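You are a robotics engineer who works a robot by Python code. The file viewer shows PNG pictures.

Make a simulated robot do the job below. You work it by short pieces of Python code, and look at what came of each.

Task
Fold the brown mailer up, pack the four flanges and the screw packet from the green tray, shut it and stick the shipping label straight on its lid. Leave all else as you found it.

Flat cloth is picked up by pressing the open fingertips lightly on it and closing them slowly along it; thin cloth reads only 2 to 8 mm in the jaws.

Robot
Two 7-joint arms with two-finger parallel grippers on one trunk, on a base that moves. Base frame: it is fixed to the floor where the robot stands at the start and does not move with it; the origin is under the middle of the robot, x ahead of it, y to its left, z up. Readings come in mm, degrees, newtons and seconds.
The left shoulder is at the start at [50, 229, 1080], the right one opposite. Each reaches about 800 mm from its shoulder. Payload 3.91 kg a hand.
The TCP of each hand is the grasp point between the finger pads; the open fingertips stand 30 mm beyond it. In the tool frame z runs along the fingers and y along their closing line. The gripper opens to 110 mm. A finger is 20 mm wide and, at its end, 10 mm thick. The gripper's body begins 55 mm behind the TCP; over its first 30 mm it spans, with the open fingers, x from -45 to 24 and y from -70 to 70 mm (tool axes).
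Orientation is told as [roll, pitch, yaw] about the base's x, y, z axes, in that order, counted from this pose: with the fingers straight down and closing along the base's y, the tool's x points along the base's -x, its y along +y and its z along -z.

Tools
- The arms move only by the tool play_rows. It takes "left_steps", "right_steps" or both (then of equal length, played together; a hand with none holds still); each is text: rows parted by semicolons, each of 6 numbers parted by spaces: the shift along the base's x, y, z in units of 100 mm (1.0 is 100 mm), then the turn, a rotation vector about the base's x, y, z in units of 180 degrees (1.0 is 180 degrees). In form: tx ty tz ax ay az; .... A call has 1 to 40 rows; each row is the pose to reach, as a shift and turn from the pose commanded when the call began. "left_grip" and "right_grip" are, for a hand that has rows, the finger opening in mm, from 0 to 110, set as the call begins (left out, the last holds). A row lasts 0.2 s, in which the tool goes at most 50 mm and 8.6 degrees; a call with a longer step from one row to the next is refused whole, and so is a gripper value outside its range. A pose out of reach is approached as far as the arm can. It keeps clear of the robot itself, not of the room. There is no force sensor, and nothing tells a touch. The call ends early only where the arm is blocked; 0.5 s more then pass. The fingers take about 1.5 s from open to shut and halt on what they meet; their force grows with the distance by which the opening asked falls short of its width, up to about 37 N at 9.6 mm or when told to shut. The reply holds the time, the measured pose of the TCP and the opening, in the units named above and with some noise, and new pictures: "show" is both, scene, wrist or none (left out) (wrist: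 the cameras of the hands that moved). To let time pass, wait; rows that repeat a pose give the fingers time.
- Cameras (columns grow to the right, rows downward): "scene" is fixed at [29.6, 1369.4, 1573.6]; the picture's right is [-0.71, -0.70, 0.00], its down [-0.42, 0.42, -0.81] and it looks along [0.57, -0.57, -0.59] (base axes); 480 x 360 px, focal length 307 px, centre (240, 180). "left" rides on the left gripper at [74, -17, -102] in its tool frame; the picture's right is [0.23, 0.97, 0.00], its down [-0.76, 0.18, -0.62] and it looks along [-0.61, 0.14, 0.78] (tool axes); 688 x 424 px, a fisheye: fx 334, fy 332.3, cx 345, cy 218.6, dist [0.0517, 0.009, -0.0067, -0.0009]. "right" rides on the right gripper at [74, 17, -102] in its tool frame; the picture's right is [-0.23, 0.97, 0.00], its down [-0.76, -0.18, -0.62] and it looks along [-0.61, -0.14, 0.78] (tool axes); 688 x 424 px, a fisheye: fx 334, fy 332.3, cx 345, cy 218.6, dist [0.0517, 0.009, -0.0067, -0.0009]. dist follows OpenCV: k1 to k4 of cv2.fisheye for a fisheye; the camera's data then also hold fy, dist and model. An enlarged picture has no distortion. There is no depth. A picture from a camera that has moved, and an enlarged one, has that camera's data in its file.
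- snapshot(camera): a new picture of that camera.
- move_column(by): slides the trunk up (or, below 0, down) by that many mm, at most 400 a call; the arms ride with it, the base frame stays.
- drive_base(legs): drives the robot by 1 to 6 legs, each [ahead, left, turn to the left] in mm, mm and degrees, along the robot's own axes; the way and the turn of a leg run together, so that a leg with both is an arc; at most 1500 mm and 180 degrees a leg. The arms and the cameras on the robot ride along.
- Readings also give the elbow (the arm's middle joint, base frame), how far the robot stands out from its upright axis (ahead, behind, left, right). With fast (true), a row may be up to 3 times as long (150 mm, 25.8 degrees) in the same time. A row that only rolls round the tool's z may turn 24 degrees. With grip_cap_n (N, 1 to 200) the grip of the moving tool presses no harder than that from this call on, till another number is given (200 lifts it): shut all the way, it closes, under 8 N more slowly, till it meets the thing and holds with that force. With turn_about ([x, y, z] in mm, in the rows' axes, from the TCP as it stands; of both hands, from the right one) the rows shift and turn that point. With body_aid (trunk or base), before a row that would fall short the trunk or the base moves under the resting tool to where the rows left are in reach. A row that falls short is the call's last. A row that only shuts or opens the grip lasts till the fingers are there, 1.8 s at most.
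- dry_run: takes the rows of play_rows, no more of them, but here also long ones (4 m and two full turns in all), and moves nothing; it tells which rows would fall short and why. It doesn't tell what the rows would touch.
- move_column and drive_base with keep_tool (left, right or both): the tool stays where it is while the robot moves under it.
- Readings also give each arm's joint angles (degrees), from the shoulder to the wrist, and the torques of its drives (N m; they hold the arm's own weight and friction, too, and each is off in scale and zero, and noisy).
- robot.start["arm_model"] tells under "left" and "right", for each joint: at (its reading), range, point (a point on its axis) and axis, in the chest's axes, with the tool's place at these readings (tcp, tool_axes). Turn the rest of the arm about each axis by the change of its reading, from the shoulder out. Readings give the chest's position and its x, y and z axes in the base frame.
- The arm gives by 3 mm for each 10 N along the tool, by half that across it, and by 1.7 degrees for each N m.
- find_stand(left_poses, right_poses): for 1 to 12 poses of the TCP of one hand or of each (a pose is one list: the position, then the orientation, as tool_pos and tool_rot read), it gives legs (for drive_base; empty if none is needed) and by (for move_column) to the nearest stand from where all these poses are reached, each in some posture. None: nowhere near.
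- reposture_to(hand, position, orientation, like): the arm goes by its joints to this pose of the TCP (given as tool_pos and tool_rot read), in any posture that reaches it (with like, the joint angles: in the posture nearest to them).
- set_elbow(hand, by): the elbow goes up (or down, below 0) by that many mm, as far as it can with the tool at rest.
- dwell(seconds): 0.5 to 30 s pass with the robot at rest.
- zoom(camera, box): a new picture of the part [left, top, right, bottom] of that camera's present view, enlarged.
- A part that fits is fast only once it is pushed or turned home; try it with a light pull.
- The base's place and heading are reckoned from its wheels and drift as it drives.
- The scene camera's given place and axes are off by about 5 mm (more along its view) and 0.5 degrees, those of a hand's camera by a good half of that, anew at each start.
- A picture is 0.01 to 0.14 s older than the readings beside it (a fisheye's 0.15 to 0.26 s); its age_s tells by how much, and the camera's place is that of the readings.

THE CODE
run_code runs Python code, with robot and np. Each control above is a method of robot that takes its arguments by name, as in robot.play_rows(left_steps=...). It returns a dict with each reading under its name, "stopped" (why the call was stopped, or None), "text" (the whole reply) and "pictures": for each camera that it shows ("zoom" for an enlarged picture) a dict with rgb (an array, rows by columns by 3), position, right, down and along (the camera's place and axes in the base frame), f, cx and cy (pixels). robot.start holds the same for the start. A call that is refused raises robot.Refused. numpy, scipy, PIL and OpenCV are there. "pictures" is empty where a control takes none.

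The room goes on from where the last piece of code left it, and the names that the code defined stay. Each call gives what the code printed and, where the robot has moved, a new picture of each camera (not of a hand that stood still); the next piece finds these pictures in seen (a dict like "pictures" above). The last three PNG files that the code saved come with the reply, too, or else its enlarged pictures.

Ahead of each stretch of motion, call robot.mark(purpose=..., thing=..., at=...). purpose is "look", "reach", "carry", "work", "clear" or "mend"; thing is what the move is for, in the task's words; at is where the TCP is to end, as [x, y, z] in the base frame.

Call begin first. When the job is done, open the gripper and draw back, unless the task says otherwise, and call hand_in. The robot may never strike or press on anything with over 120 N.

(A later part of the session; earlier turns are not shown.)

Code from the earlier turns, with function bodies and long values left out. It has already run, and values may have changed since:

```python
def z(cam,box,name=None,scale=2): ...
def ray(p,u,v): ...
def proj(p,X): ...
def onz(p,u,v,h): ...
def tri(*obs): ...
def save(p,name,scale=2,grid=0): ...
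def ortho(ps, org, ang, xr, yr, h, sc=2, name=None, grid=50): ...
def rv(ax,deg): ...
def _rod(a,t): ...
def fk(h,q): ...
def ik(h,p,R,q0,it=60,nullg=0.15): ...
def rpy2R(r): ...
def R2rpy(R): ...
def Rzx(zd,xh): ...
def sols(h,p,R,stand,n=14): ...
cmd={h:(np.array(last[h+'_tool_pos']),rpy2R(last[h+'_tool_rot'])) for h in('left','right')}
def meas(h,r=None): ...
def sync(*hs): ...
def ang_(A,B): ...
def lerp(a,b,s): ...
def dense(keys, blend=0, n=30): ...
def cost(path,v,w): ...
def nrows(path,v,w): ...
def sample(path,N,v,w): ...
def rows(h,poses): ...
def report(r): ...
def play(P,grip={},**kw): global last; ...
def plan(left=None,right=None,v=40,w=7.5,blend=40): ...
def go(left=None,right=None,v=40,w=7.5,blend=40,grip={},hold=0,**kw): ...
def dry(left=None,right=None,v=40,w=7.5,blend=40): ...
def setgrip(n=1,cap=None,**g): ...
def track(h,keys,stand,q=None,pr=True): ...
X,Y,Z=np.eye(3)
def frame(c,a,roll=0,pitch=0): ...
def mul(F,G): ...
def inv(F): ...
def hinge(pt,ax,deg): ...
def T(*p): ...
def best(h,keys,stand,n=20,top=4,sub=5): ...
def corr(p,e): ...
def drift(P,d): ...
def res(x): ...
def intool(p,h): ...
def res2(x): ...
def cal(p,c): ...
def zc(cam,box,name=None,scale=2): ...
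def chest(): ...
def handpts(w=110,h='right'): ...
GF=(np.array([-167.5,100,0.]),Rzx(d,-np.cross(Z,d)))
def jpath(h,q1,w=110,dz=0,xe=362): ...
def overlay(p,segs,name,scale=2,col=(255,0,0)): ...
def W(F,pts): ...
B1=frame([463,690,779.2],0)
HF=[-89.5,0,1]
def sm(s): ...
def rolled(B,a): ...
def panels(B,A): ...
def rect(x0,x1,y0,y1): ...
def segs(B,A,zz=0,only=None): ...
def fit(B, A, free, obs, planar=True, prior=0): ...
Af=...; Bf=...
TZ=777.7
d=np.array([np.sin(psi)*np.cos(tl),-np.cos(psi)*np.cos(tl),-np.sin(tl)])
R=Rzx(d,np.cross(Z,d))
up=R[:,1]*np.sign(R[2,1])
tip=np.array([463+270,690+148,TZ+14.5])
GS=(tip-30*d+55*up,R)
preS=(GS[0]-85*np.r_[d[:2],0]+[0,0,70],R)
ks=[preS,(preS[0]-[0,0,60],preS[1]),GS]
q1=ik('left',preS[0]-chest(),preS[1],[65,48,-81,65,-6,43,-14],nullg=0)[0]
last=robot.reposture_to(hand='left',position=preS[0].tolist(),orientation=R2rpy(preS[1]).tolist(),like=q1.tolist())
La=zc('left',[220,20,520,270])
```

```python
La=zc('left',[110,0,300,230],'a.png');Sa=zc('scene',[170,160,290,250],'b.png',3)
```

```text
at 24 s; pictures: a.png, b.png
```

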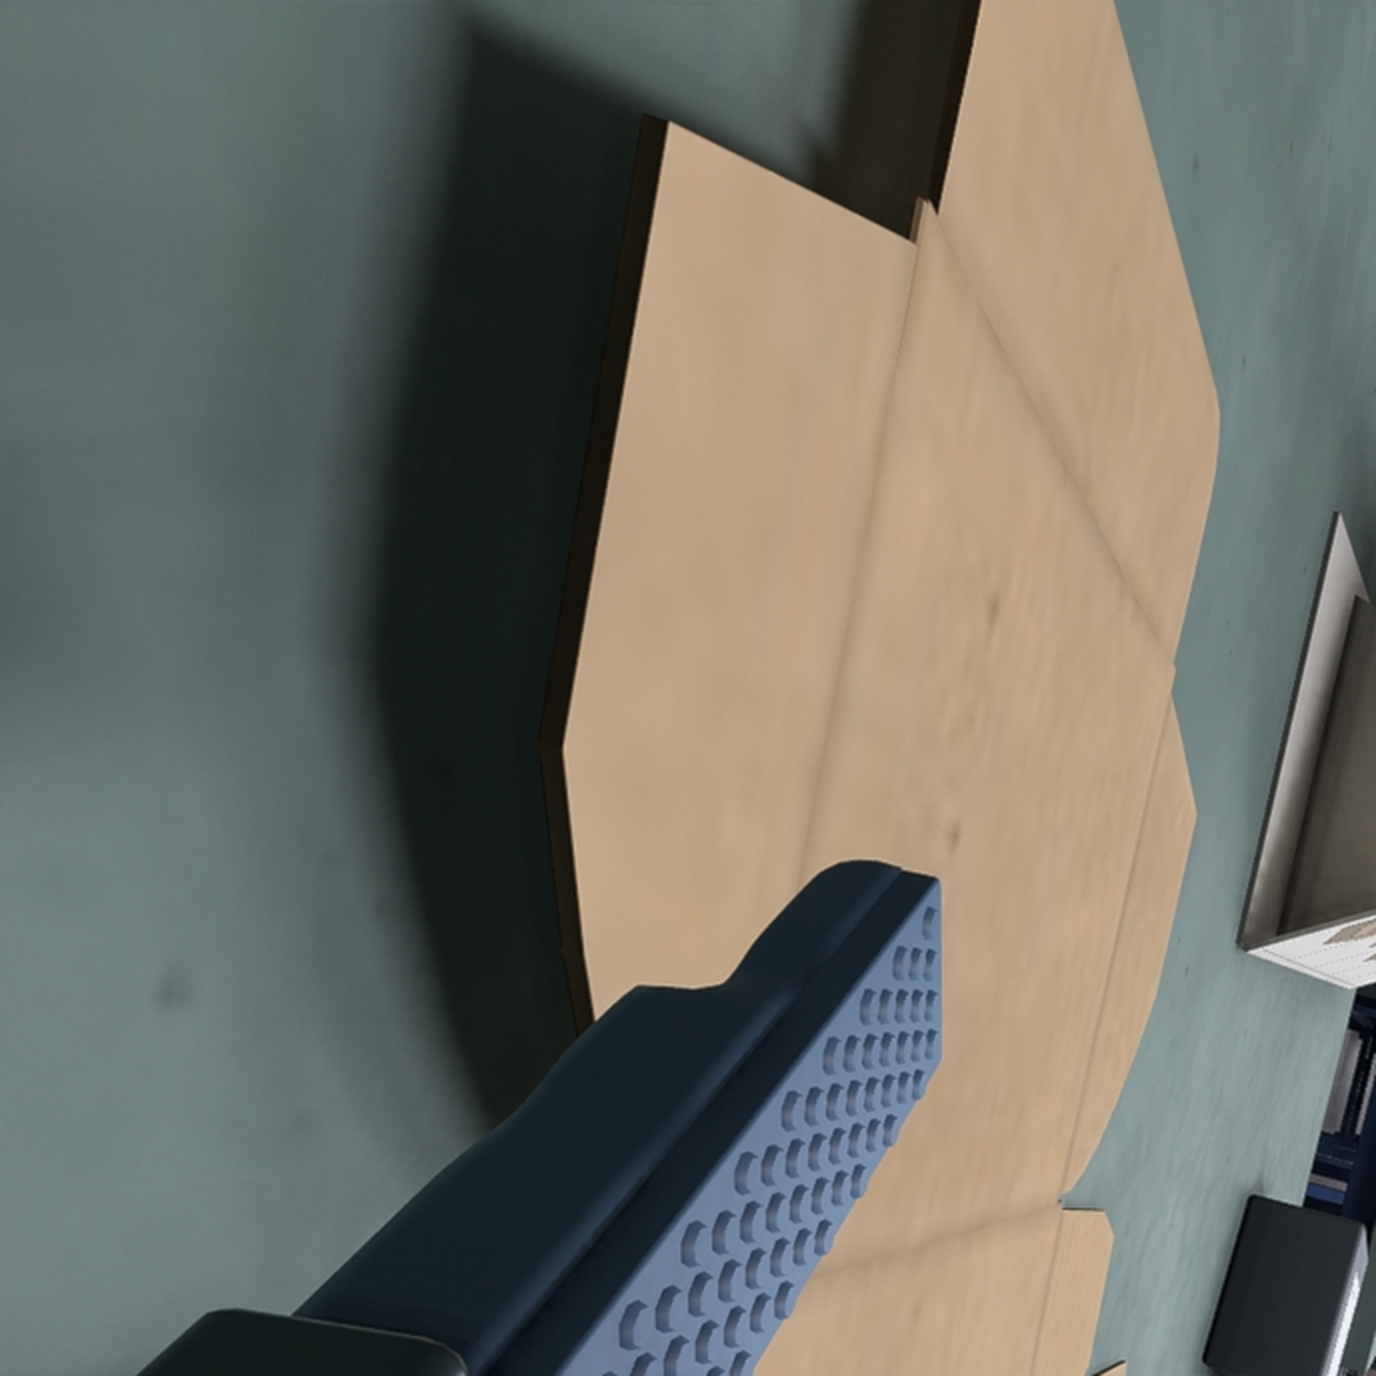

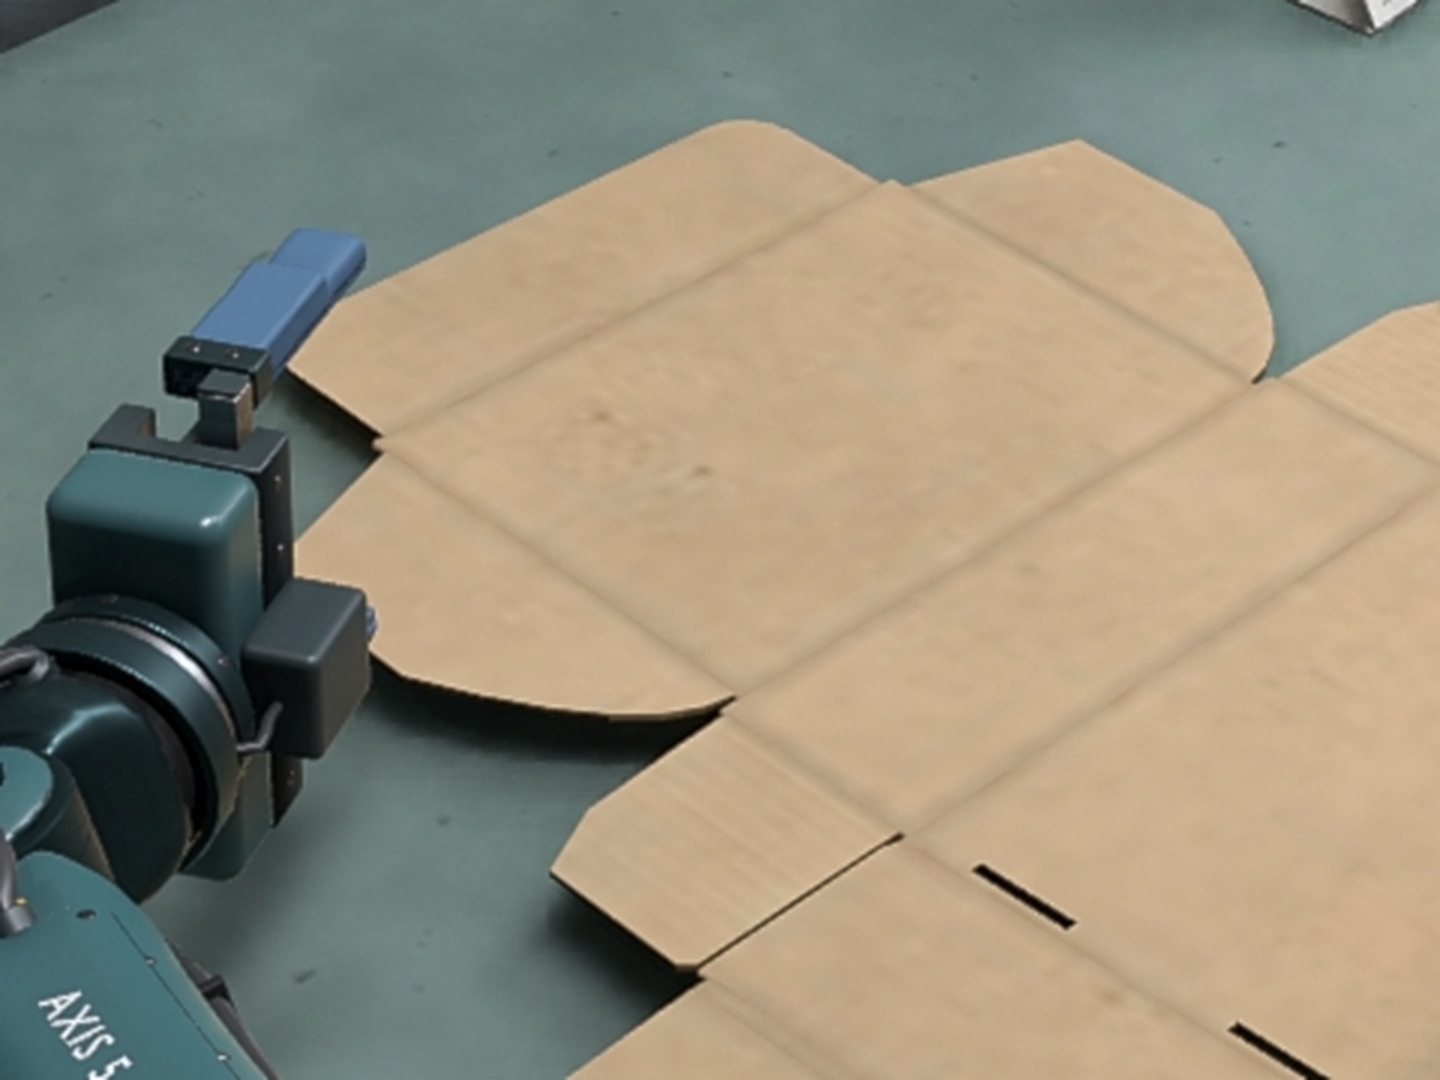

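```python
for n,a,b in(('wingA',(563,748),(403,674)),('lid corner',(928,200),(375,441)),('wR',(1196,814),(1079,140)),('spot',(955,833),(703,470))):
    print(n,tri((La,a[0]/2,a[1]/2),(Sa,b[0]/3,b[1]/3)))
psi=np.radians(36);tl=np.radians(8)
d=np.array([np.sin(psi)*np.cos(tl),-np.cos(psi)*np.cos(tl),-np.sin(tl)])
R=Rzx(d,np.cross(Z,d));up=R[:,1]*np.sign(R[2,1])
tip=np.array([463+262,690+150,TZ+13.5]);GS=(tip-30*d+55*up,R)
k1=(GS[0]-68*np.r_[d[:2],0],R)
ks=[k1,GS]
for th,ps in((25,30),(60,15),(90,-5),(115,-5)):
    ps=np.radians(ps);dd=np.array([np.sin(ps),-np.cos(ps),0]);ks.append(mul(B1,mul(hinge([90,0,0],Y,-th),(np.array([245,172,0.]),Rzx(dd,np.cross(Z,dd)))))) 
dry(left=ks,blend=0);track('left',[cmd['left']]+ks,chest());print(k1[0],GS[0])
```

```text
wingA (array([702.06, 886.01, 808.52]), [1.3, 1.3])
lid corner (array([799.78, 816.93, 801.41]), [2.4, 2.4])
wR (array([769.  , 505.84, 784.19]), [3.1, 3.1])
spot (array([717.31, 747.67, 797.46]), [1.9, 1.9])
23 rows: every row is in reach
   left [ 50.  43. -71.  62.  -5.  38. -25.] margin 60 err 0.0 elbow [ 293. 1130.  993.] wrist [ 562. 1065.  876.]
   left [ 54.  32. -70.  51. -11.  37. -22.] margin 49 err 0.0 elbow [ 329. 1079.  984.] wrist [ 601. 1010.  876.]
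   left [ 54.  12. -55.   8.  -9.  79. -58.] margin 6 err 0.3 elbow [360. 981. 969.] wrist [ 607. 1026.  805.]
   left [ 49.  30. -55.  44. -15.  79. -79.] margin 17 err 0.0 elbow [ 322. 1071.  968.] wrist [ 606. 1046.  871.]
   left [ 46.  47. -55.  77. -30.  67. -95.] margin 38 err 0.0 elbow [ 271. 1149.  993.] wrist [ 553. 1051.  951.]
   left [  27.   53.  -41.   94.  -36.   61. -118.] margin 49 err 0.0 elbow [ 207. 1171.  971.] wrist [ 480. 1051.  935.]
[672.46 912.32 849.84] [712.04 857.84 849.84]
at 24 s; pictures: scene
```

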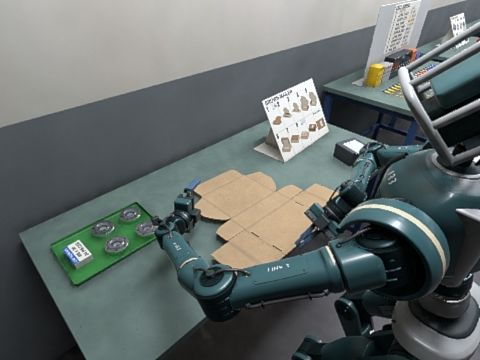

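```python
go(left=[k1,GS],v=25,blend=12)
path=[]
for s in np.linspace(0,1,40):
    B=rolled((B1[0]+Z*(2-1.5*sm(s/.5)),B1[1]),4.5*(1-sm(s/.5)))
    path.append(mul(B,mul(hinge(HF,Y,68+(116-68)*s),GF)))
robot.mark(purpose='work',thing='front wall of the brown mailer',at=path[-1][0].round().tolist())
go(right=path,v=20,w=6)
print(last['right_joint torques'])
Sb=zc('scene',[190,160,350,280],'a.png',3)
setgrip(right=90)
print(last['right_joint torques'])
Sa=zc('scene',[190,160,350,280],'b.png',3)
```

```text
t 25.9 stopped None
  left [710.2 857.  850.8] err [-1.8 -0.8  1. ] 0.4deg w 109.9 q [ 56  33 -77  52  -3  36 -26]
  right [343.3 783.3 885.2] err [-0.1  0.3  0.7] 0.7deg w 2.7 q [ 60  24 -93 132  27 -64  16]
t 28.2 stopped None
  left [710.4 858.3 850.2] err [-1.6  0.5  0.4] 0.2deg w 109.9 q [ 56  33 -77  52  -3  36 -26]
  right [407.3 790.9 852. ] err [0.5 0.9 0.8] 0.6deg w 2.8 q [ 62  19 -83  94  99 -60 -18]
[11.37, 0.13, 6.41, 1.35, 0.9, 0.3, 0.09]
t 29.6 stopped None
  left [710.4 858.3 850.1] err [-1.6  0.5  0.3] 0.2deg w 109.9 q [ 56  33 -77  52  -3  36 -26]
  right [407.8 790.1 852.1] err [1.  0.1 0.9] 0.2deg w 90.1 q [ 62  19 -83  94  99 -61 -18]
[12.47, -1.05, 6.38, 2.08, 0.59, 0.48, -0.07]
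at 30 s; pictures: scene, right, left, a.png, b.png
```

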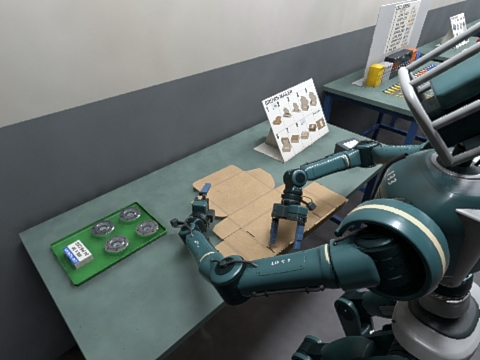

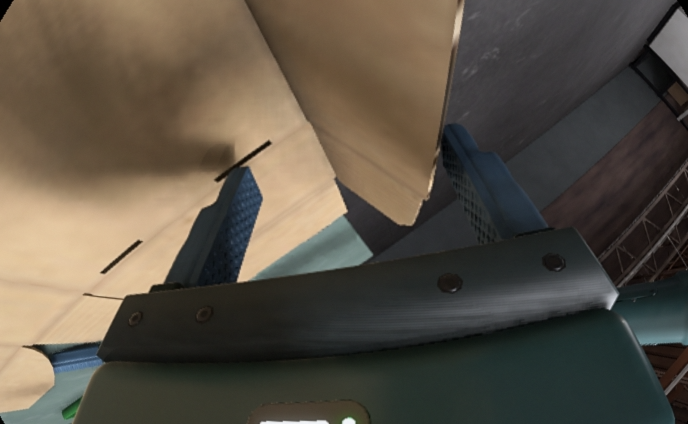

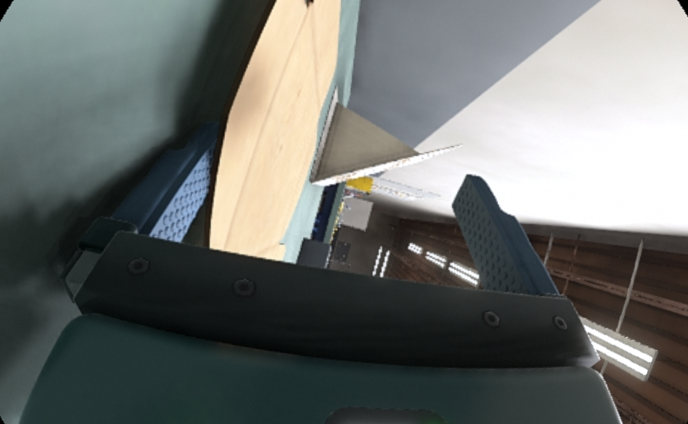

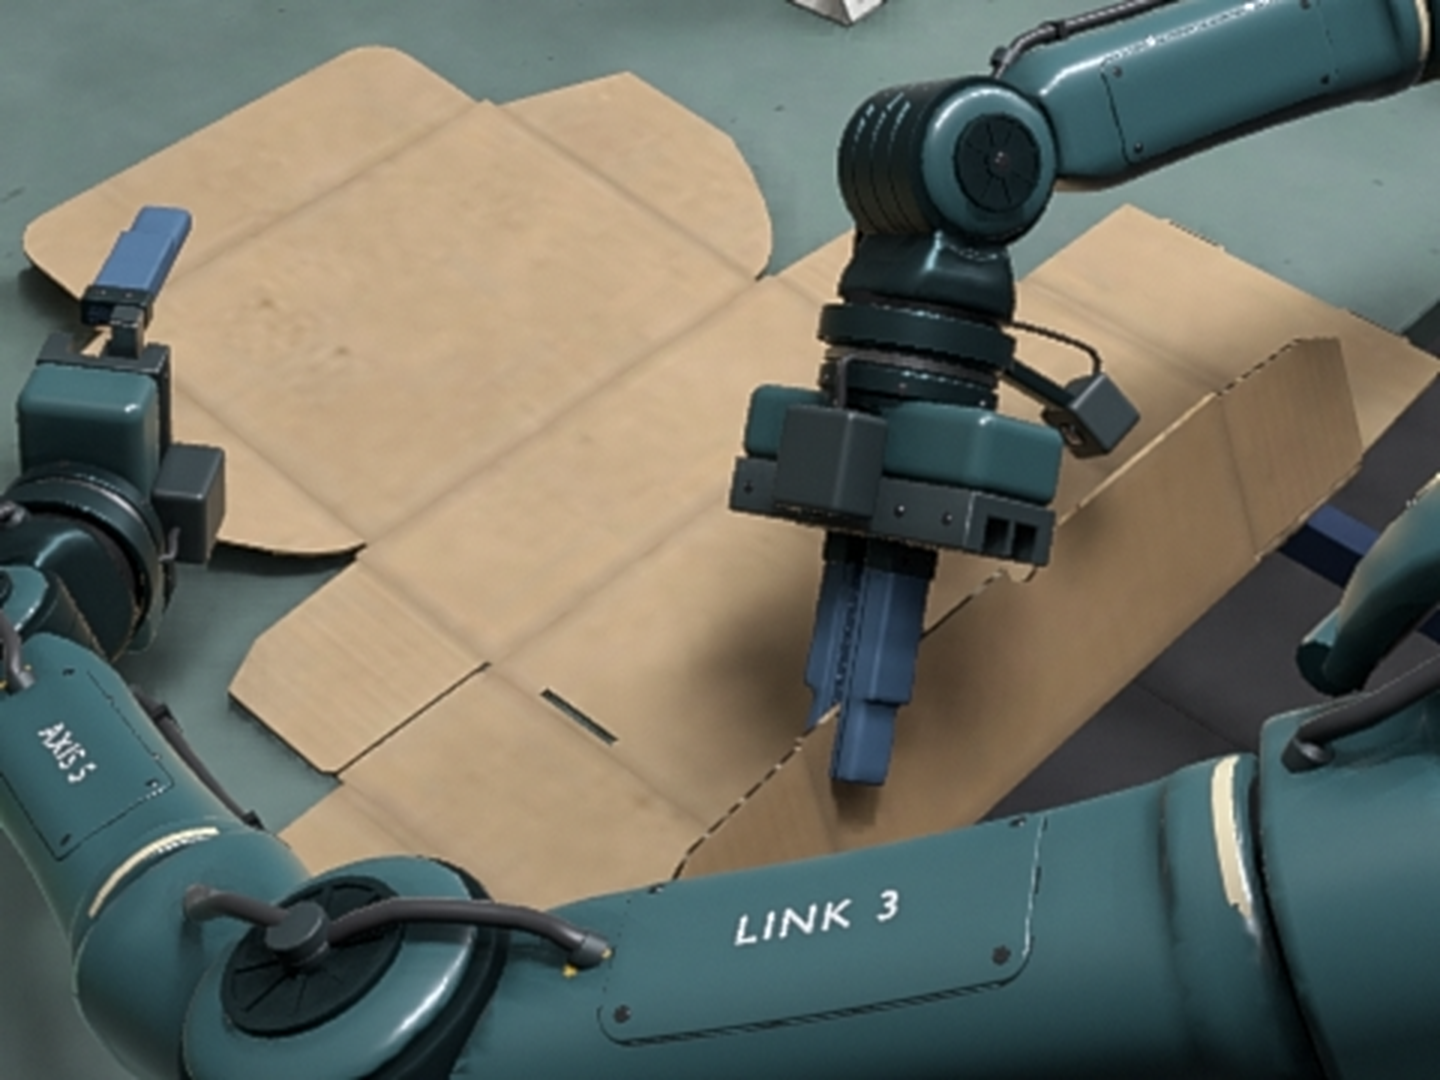

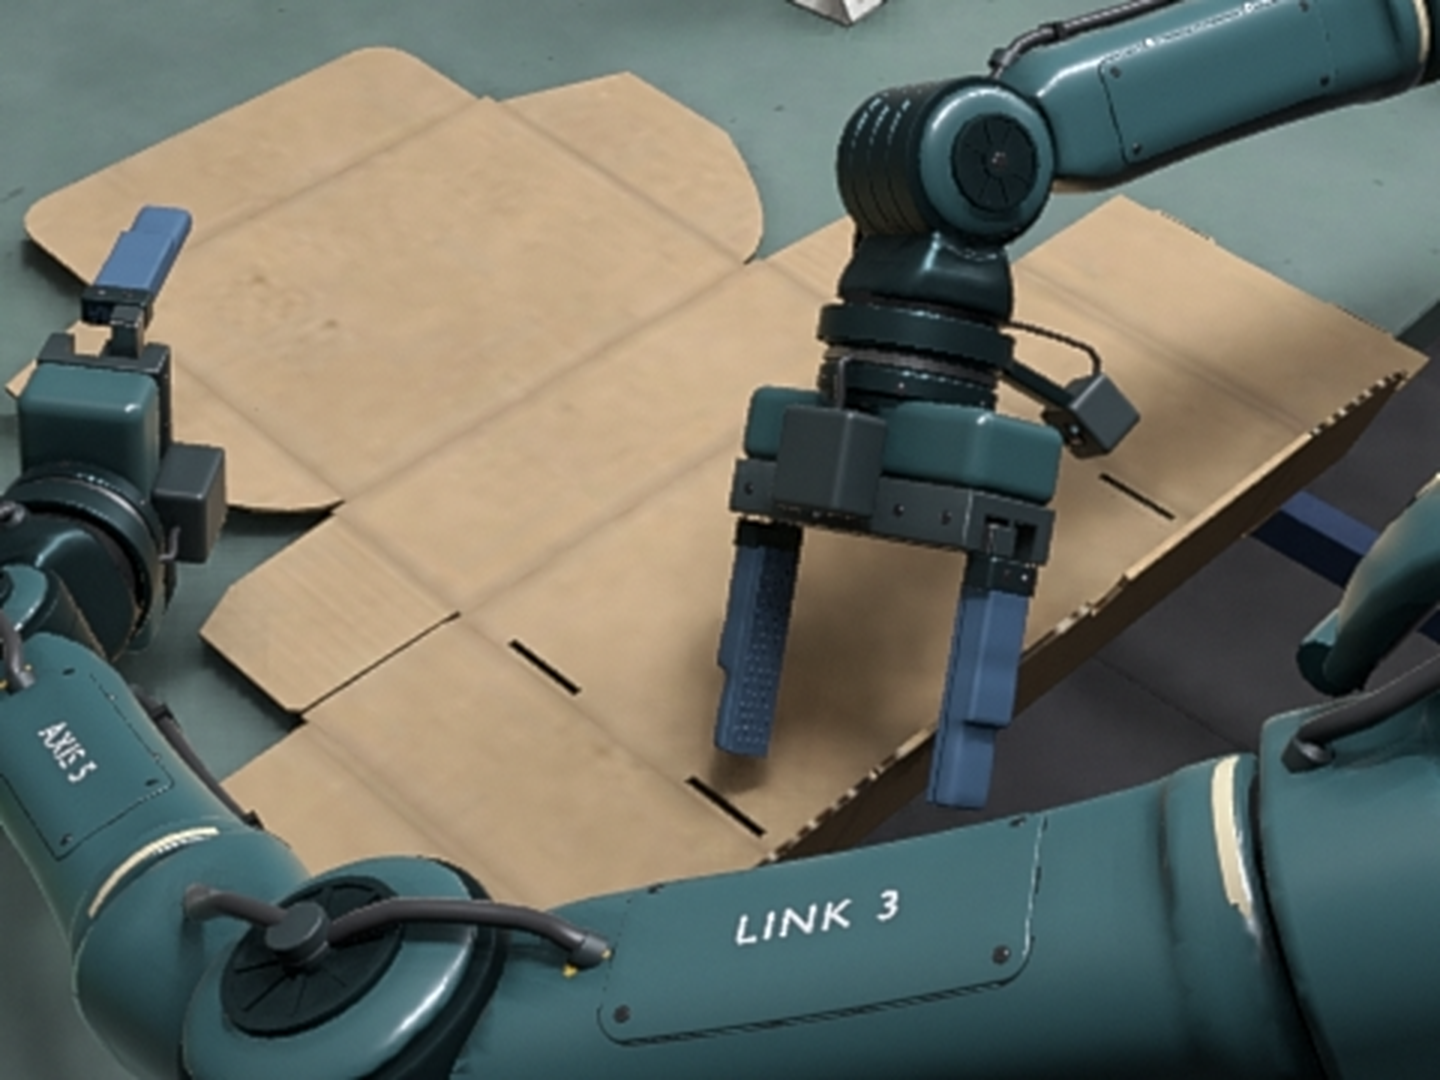

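```python
Ra=zc('right',[200,0,500,280],'a.png');Rb=zc('right',[0,140,260,420],'b.png')
```

```text
at 30 s; pictures: a.png, b.png
```

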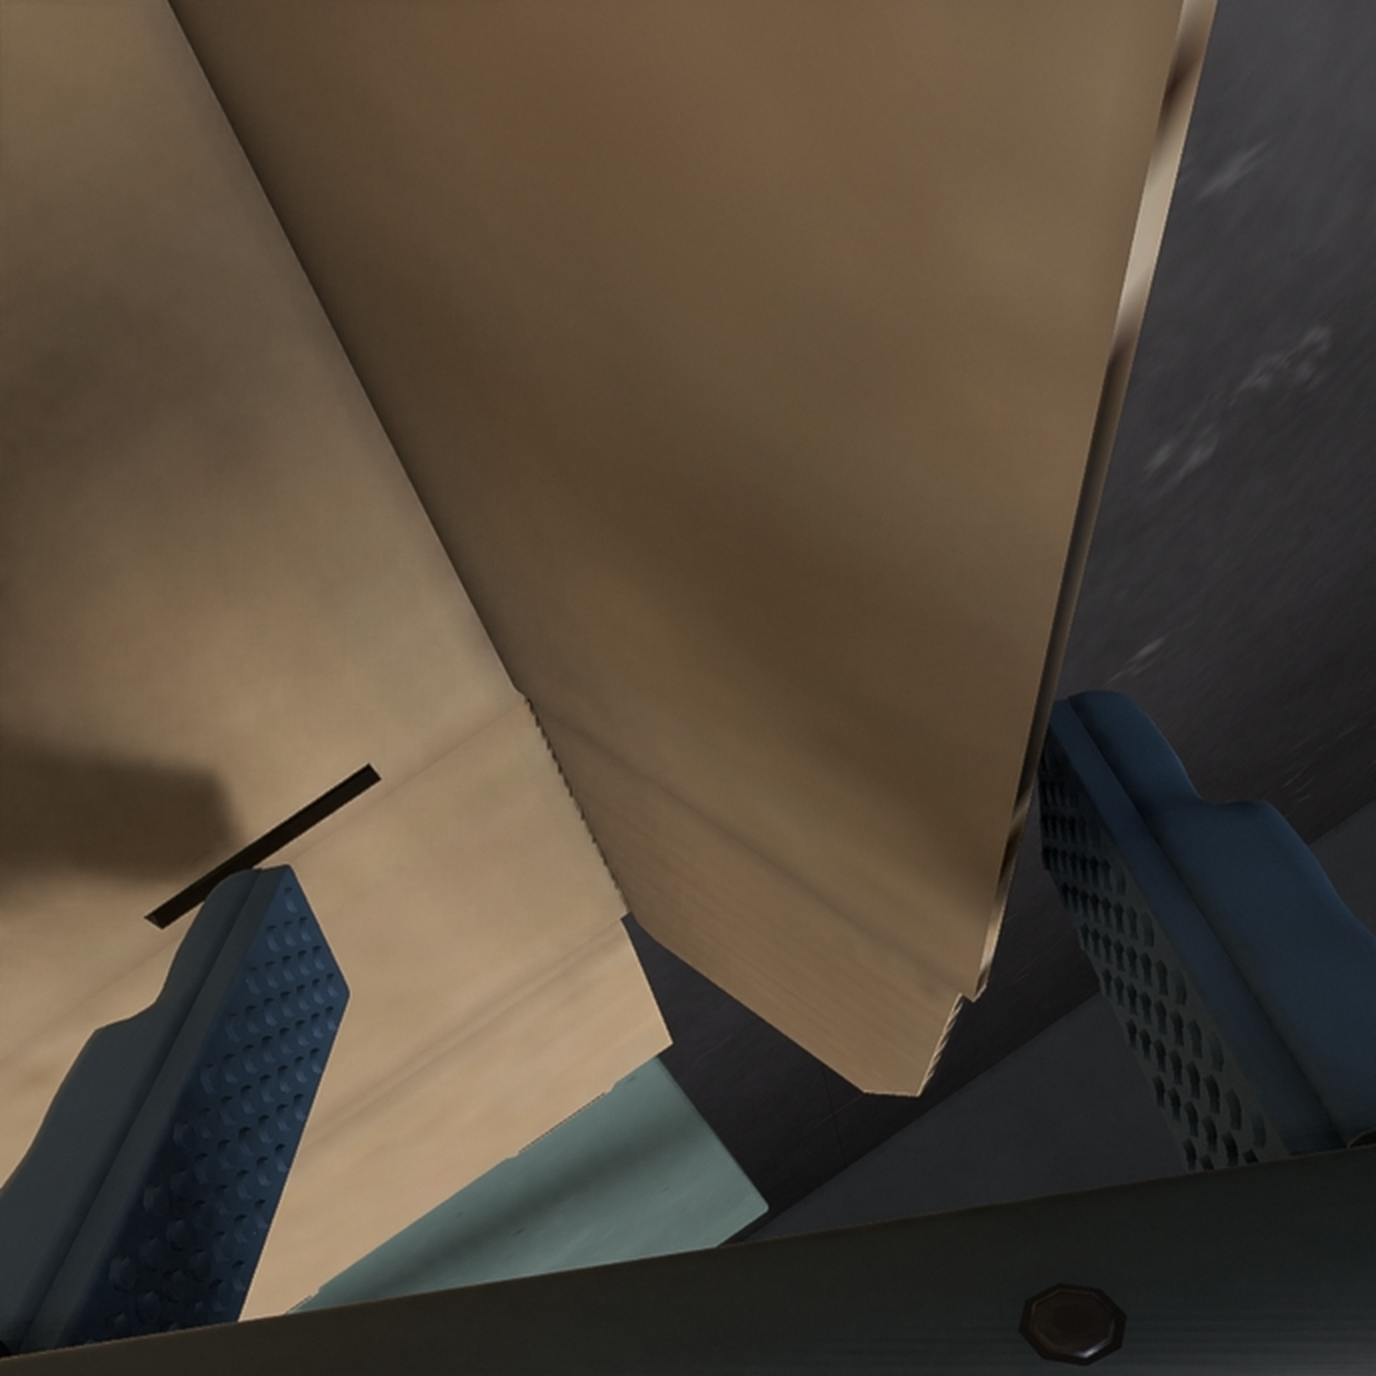

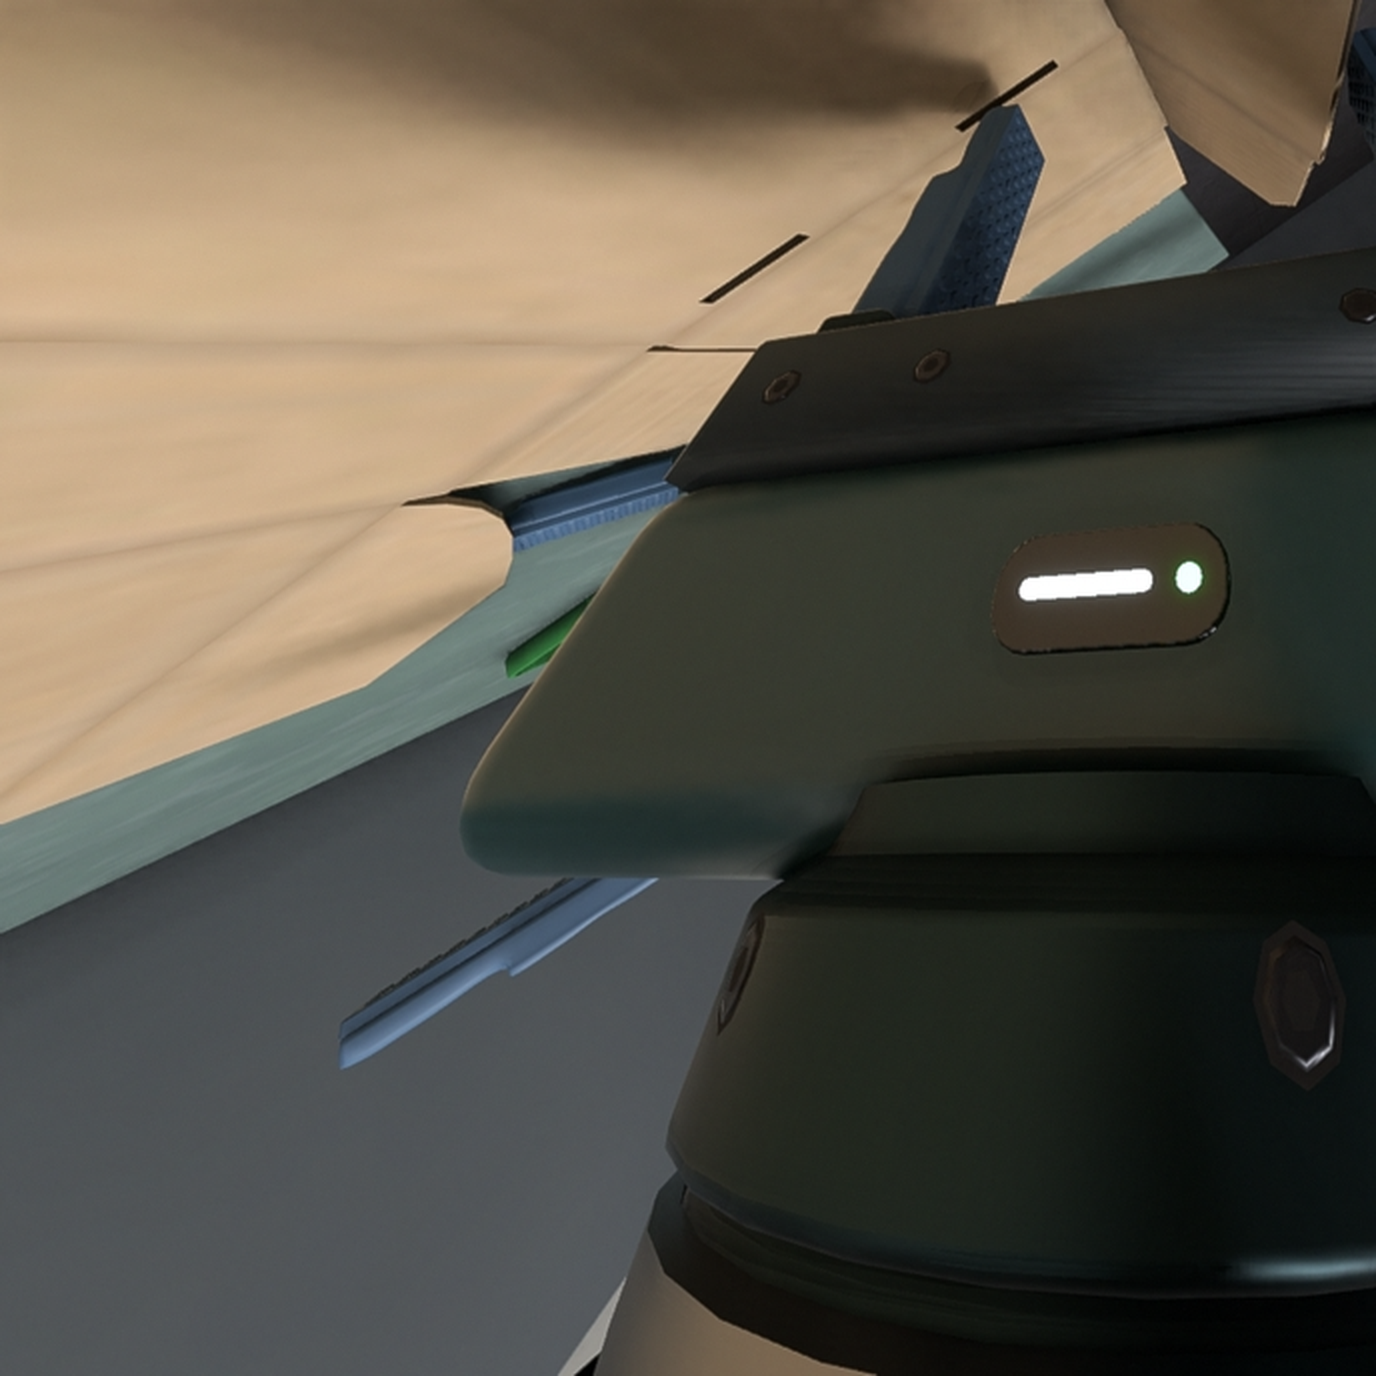

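```python
Bf,Af=fit(B1,{'f':75},['x','y','z','rx','ry','rz','f','b','l'],[(Ra,2,[('base',(-65.6,127,1.4),(375,771)),('base',(-29.3,127,1.4),(154,922)),('iL',(-83.5,294.7,1.4),(672,1042)),('front',(-167.5,131,1.4),(973,999)),('efL',(-161.7,190.5,1.4),(915,1095)),('efL',(-149.7,215.3,1.4),(863,1090))]),(Rb,2,[('base',(29.3,127,1.4),(802,236)),('base',(65.6,127,1.4),(706,302)),('wL',(311.5,190.5,1.4),(373,684))]),(Sa,3,[('base',(65.6,127,1.4),(514,642)),('base',(29.3,127,1.4),(577,691)),('base',(-29.3,127,1.4),(691,779)),('base',(-65.6,127,1.4),(762,833)),('base',(-29.3,-127,1.4),(1102,476)),('base',(-65.6,-127,1.4),(1172,517)),('iR',(83.5,-294.7,1.4),(1120,196)),('iR',(-83.5,-294.7,1.4),(1428,357)),('wR',(311.5,-190.5,1.4),(627,72)),('ebL',(149.7,215.3,1.4),(199,633)),('efR',(-161.7,-190.5,0),(1376,381))])])
Fp=panels(Bf,Af);Ti=inv(meas('right'))
print('wall top edge in the tool frame',W(Ti,W(Fp['front'],[[-167.5,90,-1.4],[-167.5,120,-1.4]])))
overlay(Ra,segs(Bf,Af,1.4),'a.png',1)
```

```text
res [0.5 0.1 0.6 1.2 0.2 0.3 0.7 0.9 2.4 1.  0.5 0.1 1.2 1.5 0.6 2.  3.8 3.1 0.3 4.3]
B [483.55 689.93 785.66] [ 1.27 -0.55 -1.76] {'f': 74.2, 'b': 0.1, 'l': 3.1}
wall top edge in the tool frame [[ 10.79  34.84   0.42]
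 [-13.7   34.26  17.72]]
at 30 s; pictures: a.png
```

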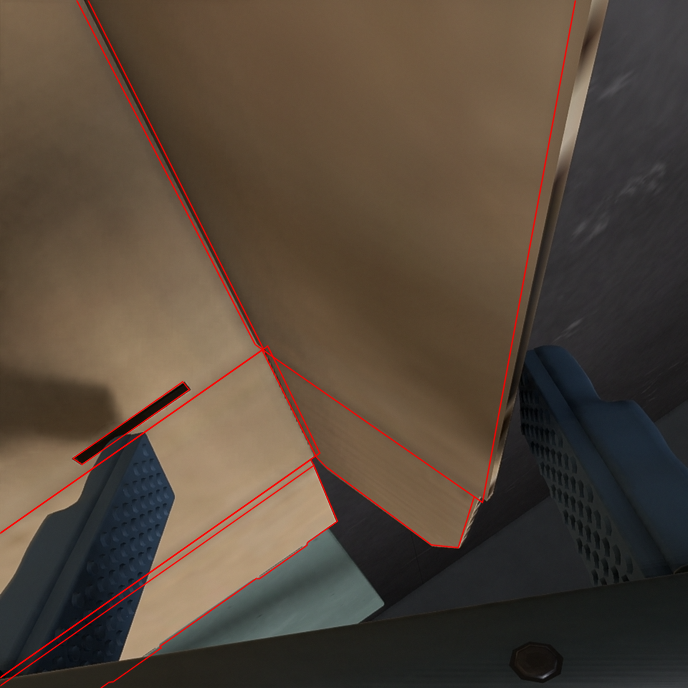

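```python
Af['f']=73.5;Fp=panels(Bf,Af)
g=mul(Fp['front'],GF)
robot.mark(purpose='work',thing='front wall of the brown mailer',at=g[0].round().tolist())
go(right=[g],v=20,w=7.5,grip={'right':72})
setgrip(right=0)
B1=frame([464,690,779.2],0)
Bs=(B1[0]+Z*3.5,rv(X,0.8))
path=[]
for s in np.linspace(0,1,50):
    B=lerp(Bf,Bs,sm(s/.7));path.append(mul(B,mul(hinge([-89.5,0,0.5],Y,73.5+(138-73.5)*s),GF)))
dry(right=path,w=6.5)
go(right=path,v=20,w=6.5,hold=2)
print(last['right_joint torques'])
Sb=zc('scene',[190,160,350,280],'a.png',3)
```

```text
t 31.7 stopped None
  left [710.5 858.2 850.2] err [-1.5  0.4  0.4] 0.2deg w 109.9 q [ 56  33 -77  52  -3  36 -26]
  right [374.  791.  861.1] err [-0.2 -0.7 -0.5] 0.1deg w 72.0 q [ 63  22 -94 122  36 -58  15]
t 34.0 stopped None
  left [710.5 858.3 850.2] err [-1.5  0.5  0.4] 0.2deg w 109.9 q [ 56  33 -77  52  -3  36 -26]
  right [374.4 791.  861. ] err [ 0.2 -0.7 -0.6] 0.2deg w 2.7 q [ 63  22 -94 122  36 -58  15]
12 rows: every row is in reach
t 36.9 stopped None
  left [710.4 858.3 850.2] err [-1.6  0.5  0.4] 0.2deg w 109.9 q [ 56  33 -76  52  -3  36 -26]
  right [431.8 788.5 837.5] err [-0.3 -0.7  0.3] 0.8deg w 2.7 q [ 59  11 -80  70 119 -75 -28]
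[12.18, -0.88, 5.23, 1.5, 1.0, 0.08, 0.17]
at 37 s; pictures: scene, right, a.png
```

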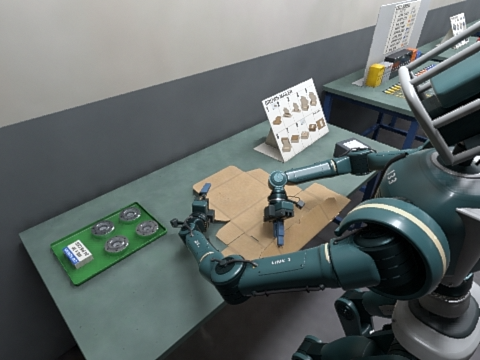

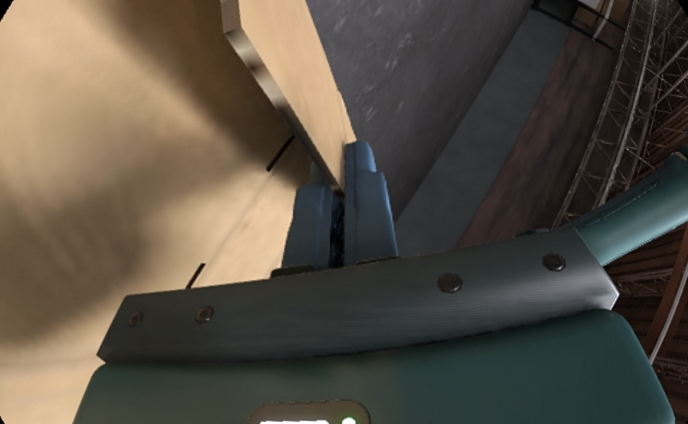

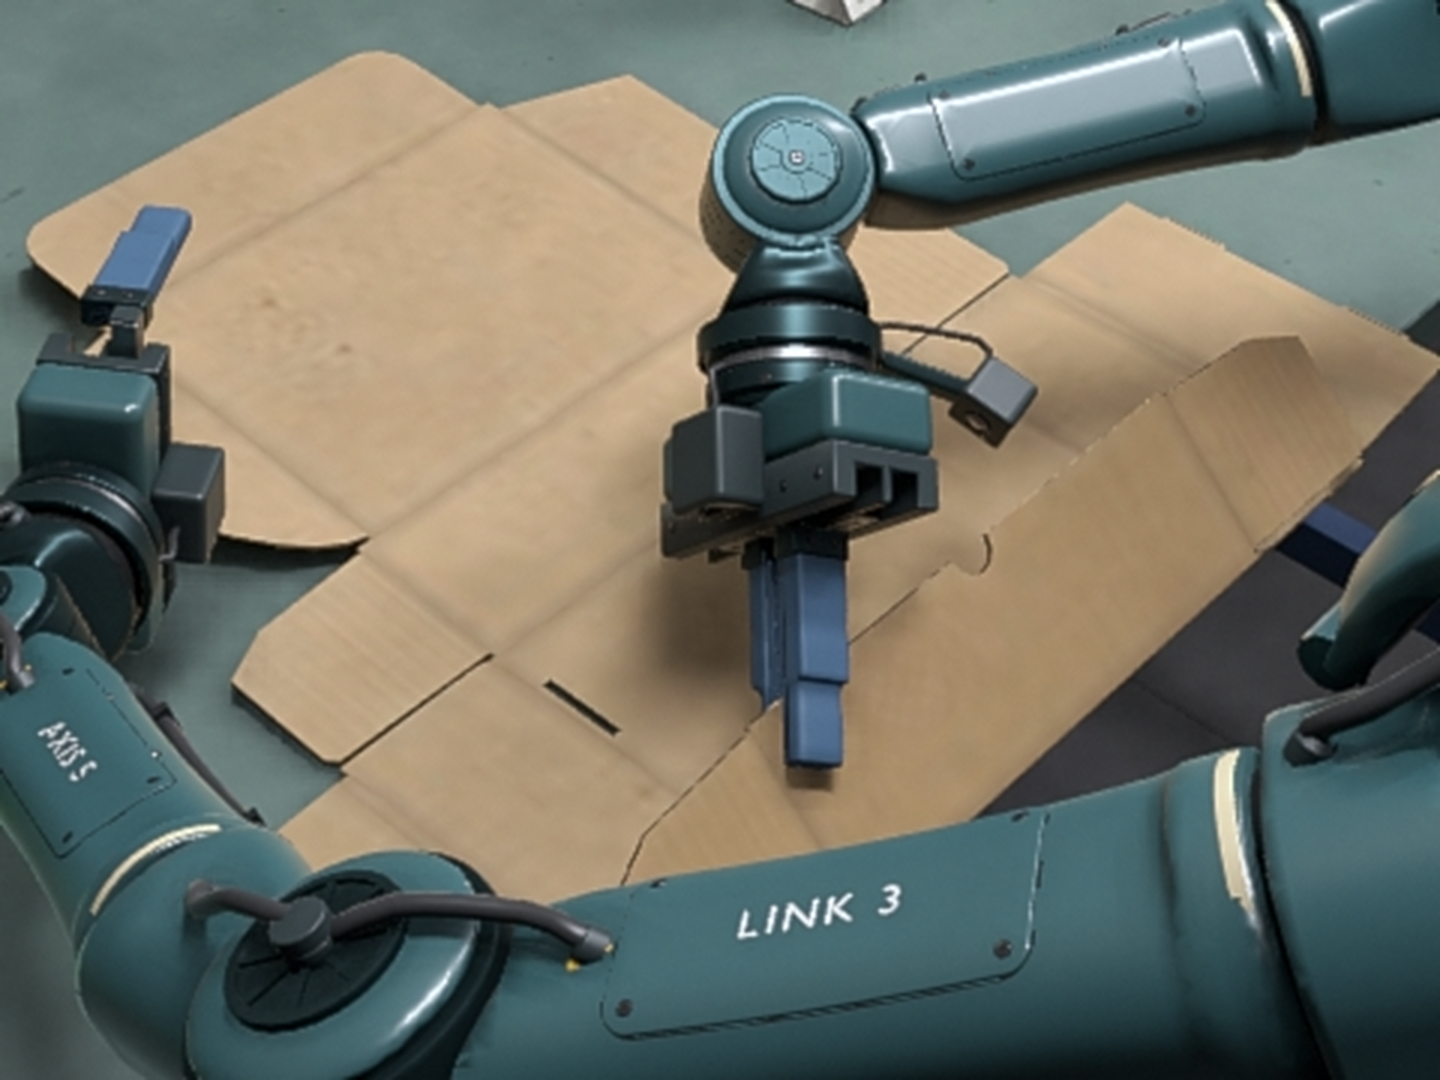

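```python
path=[mul(Bs,mul(hinge([-89.5,0,0.5],Y,th),GF)) for th in np.linspace(138,92,20)]
go(right=path,v=25,w=7.8)
print(last['right_joint torques'])
setgrip(right=50)
print(last['right_joint torques'])
Sa=zc('scene',[190,160,350,280],'b.png',3);Ra=zc('right',[100,0,500,280],'a.png')
```

```text
t 38.9 stopped None
  left [710.5 858.4 850.3] err [-1.5  0.6  0.5] 0.2deg w 109.9 q [ 56  33 -76  52  -3  36 -26]
  right [377.8 789.6 864.1] err [1.1 0.7 1.5] 0.3deg w 2.7 q [ 69  23 -94 114  67 -49   4]
[10.79, -0.09, 6.11, 2.3, 0.07, 0.73, -0.06]
t 39.9 stopped None
  left [710.4 858.3 850.2] err [-1.6  0.5  0.4] 0.2deg w 109.9 q [ 56  33 -76  52  -3  36 -26]
  right [377.6 789.8 864. ] err [0.9 0.9 1.4] 0.3deg w 50.3 q [ 69  22 -94 114  67 -50   4]
[11.1, -0.42, 6.38, 1.86, 0.15, 0.67, -0.04]
at 40 s; pictures: scene, right, b.png, a.png
```

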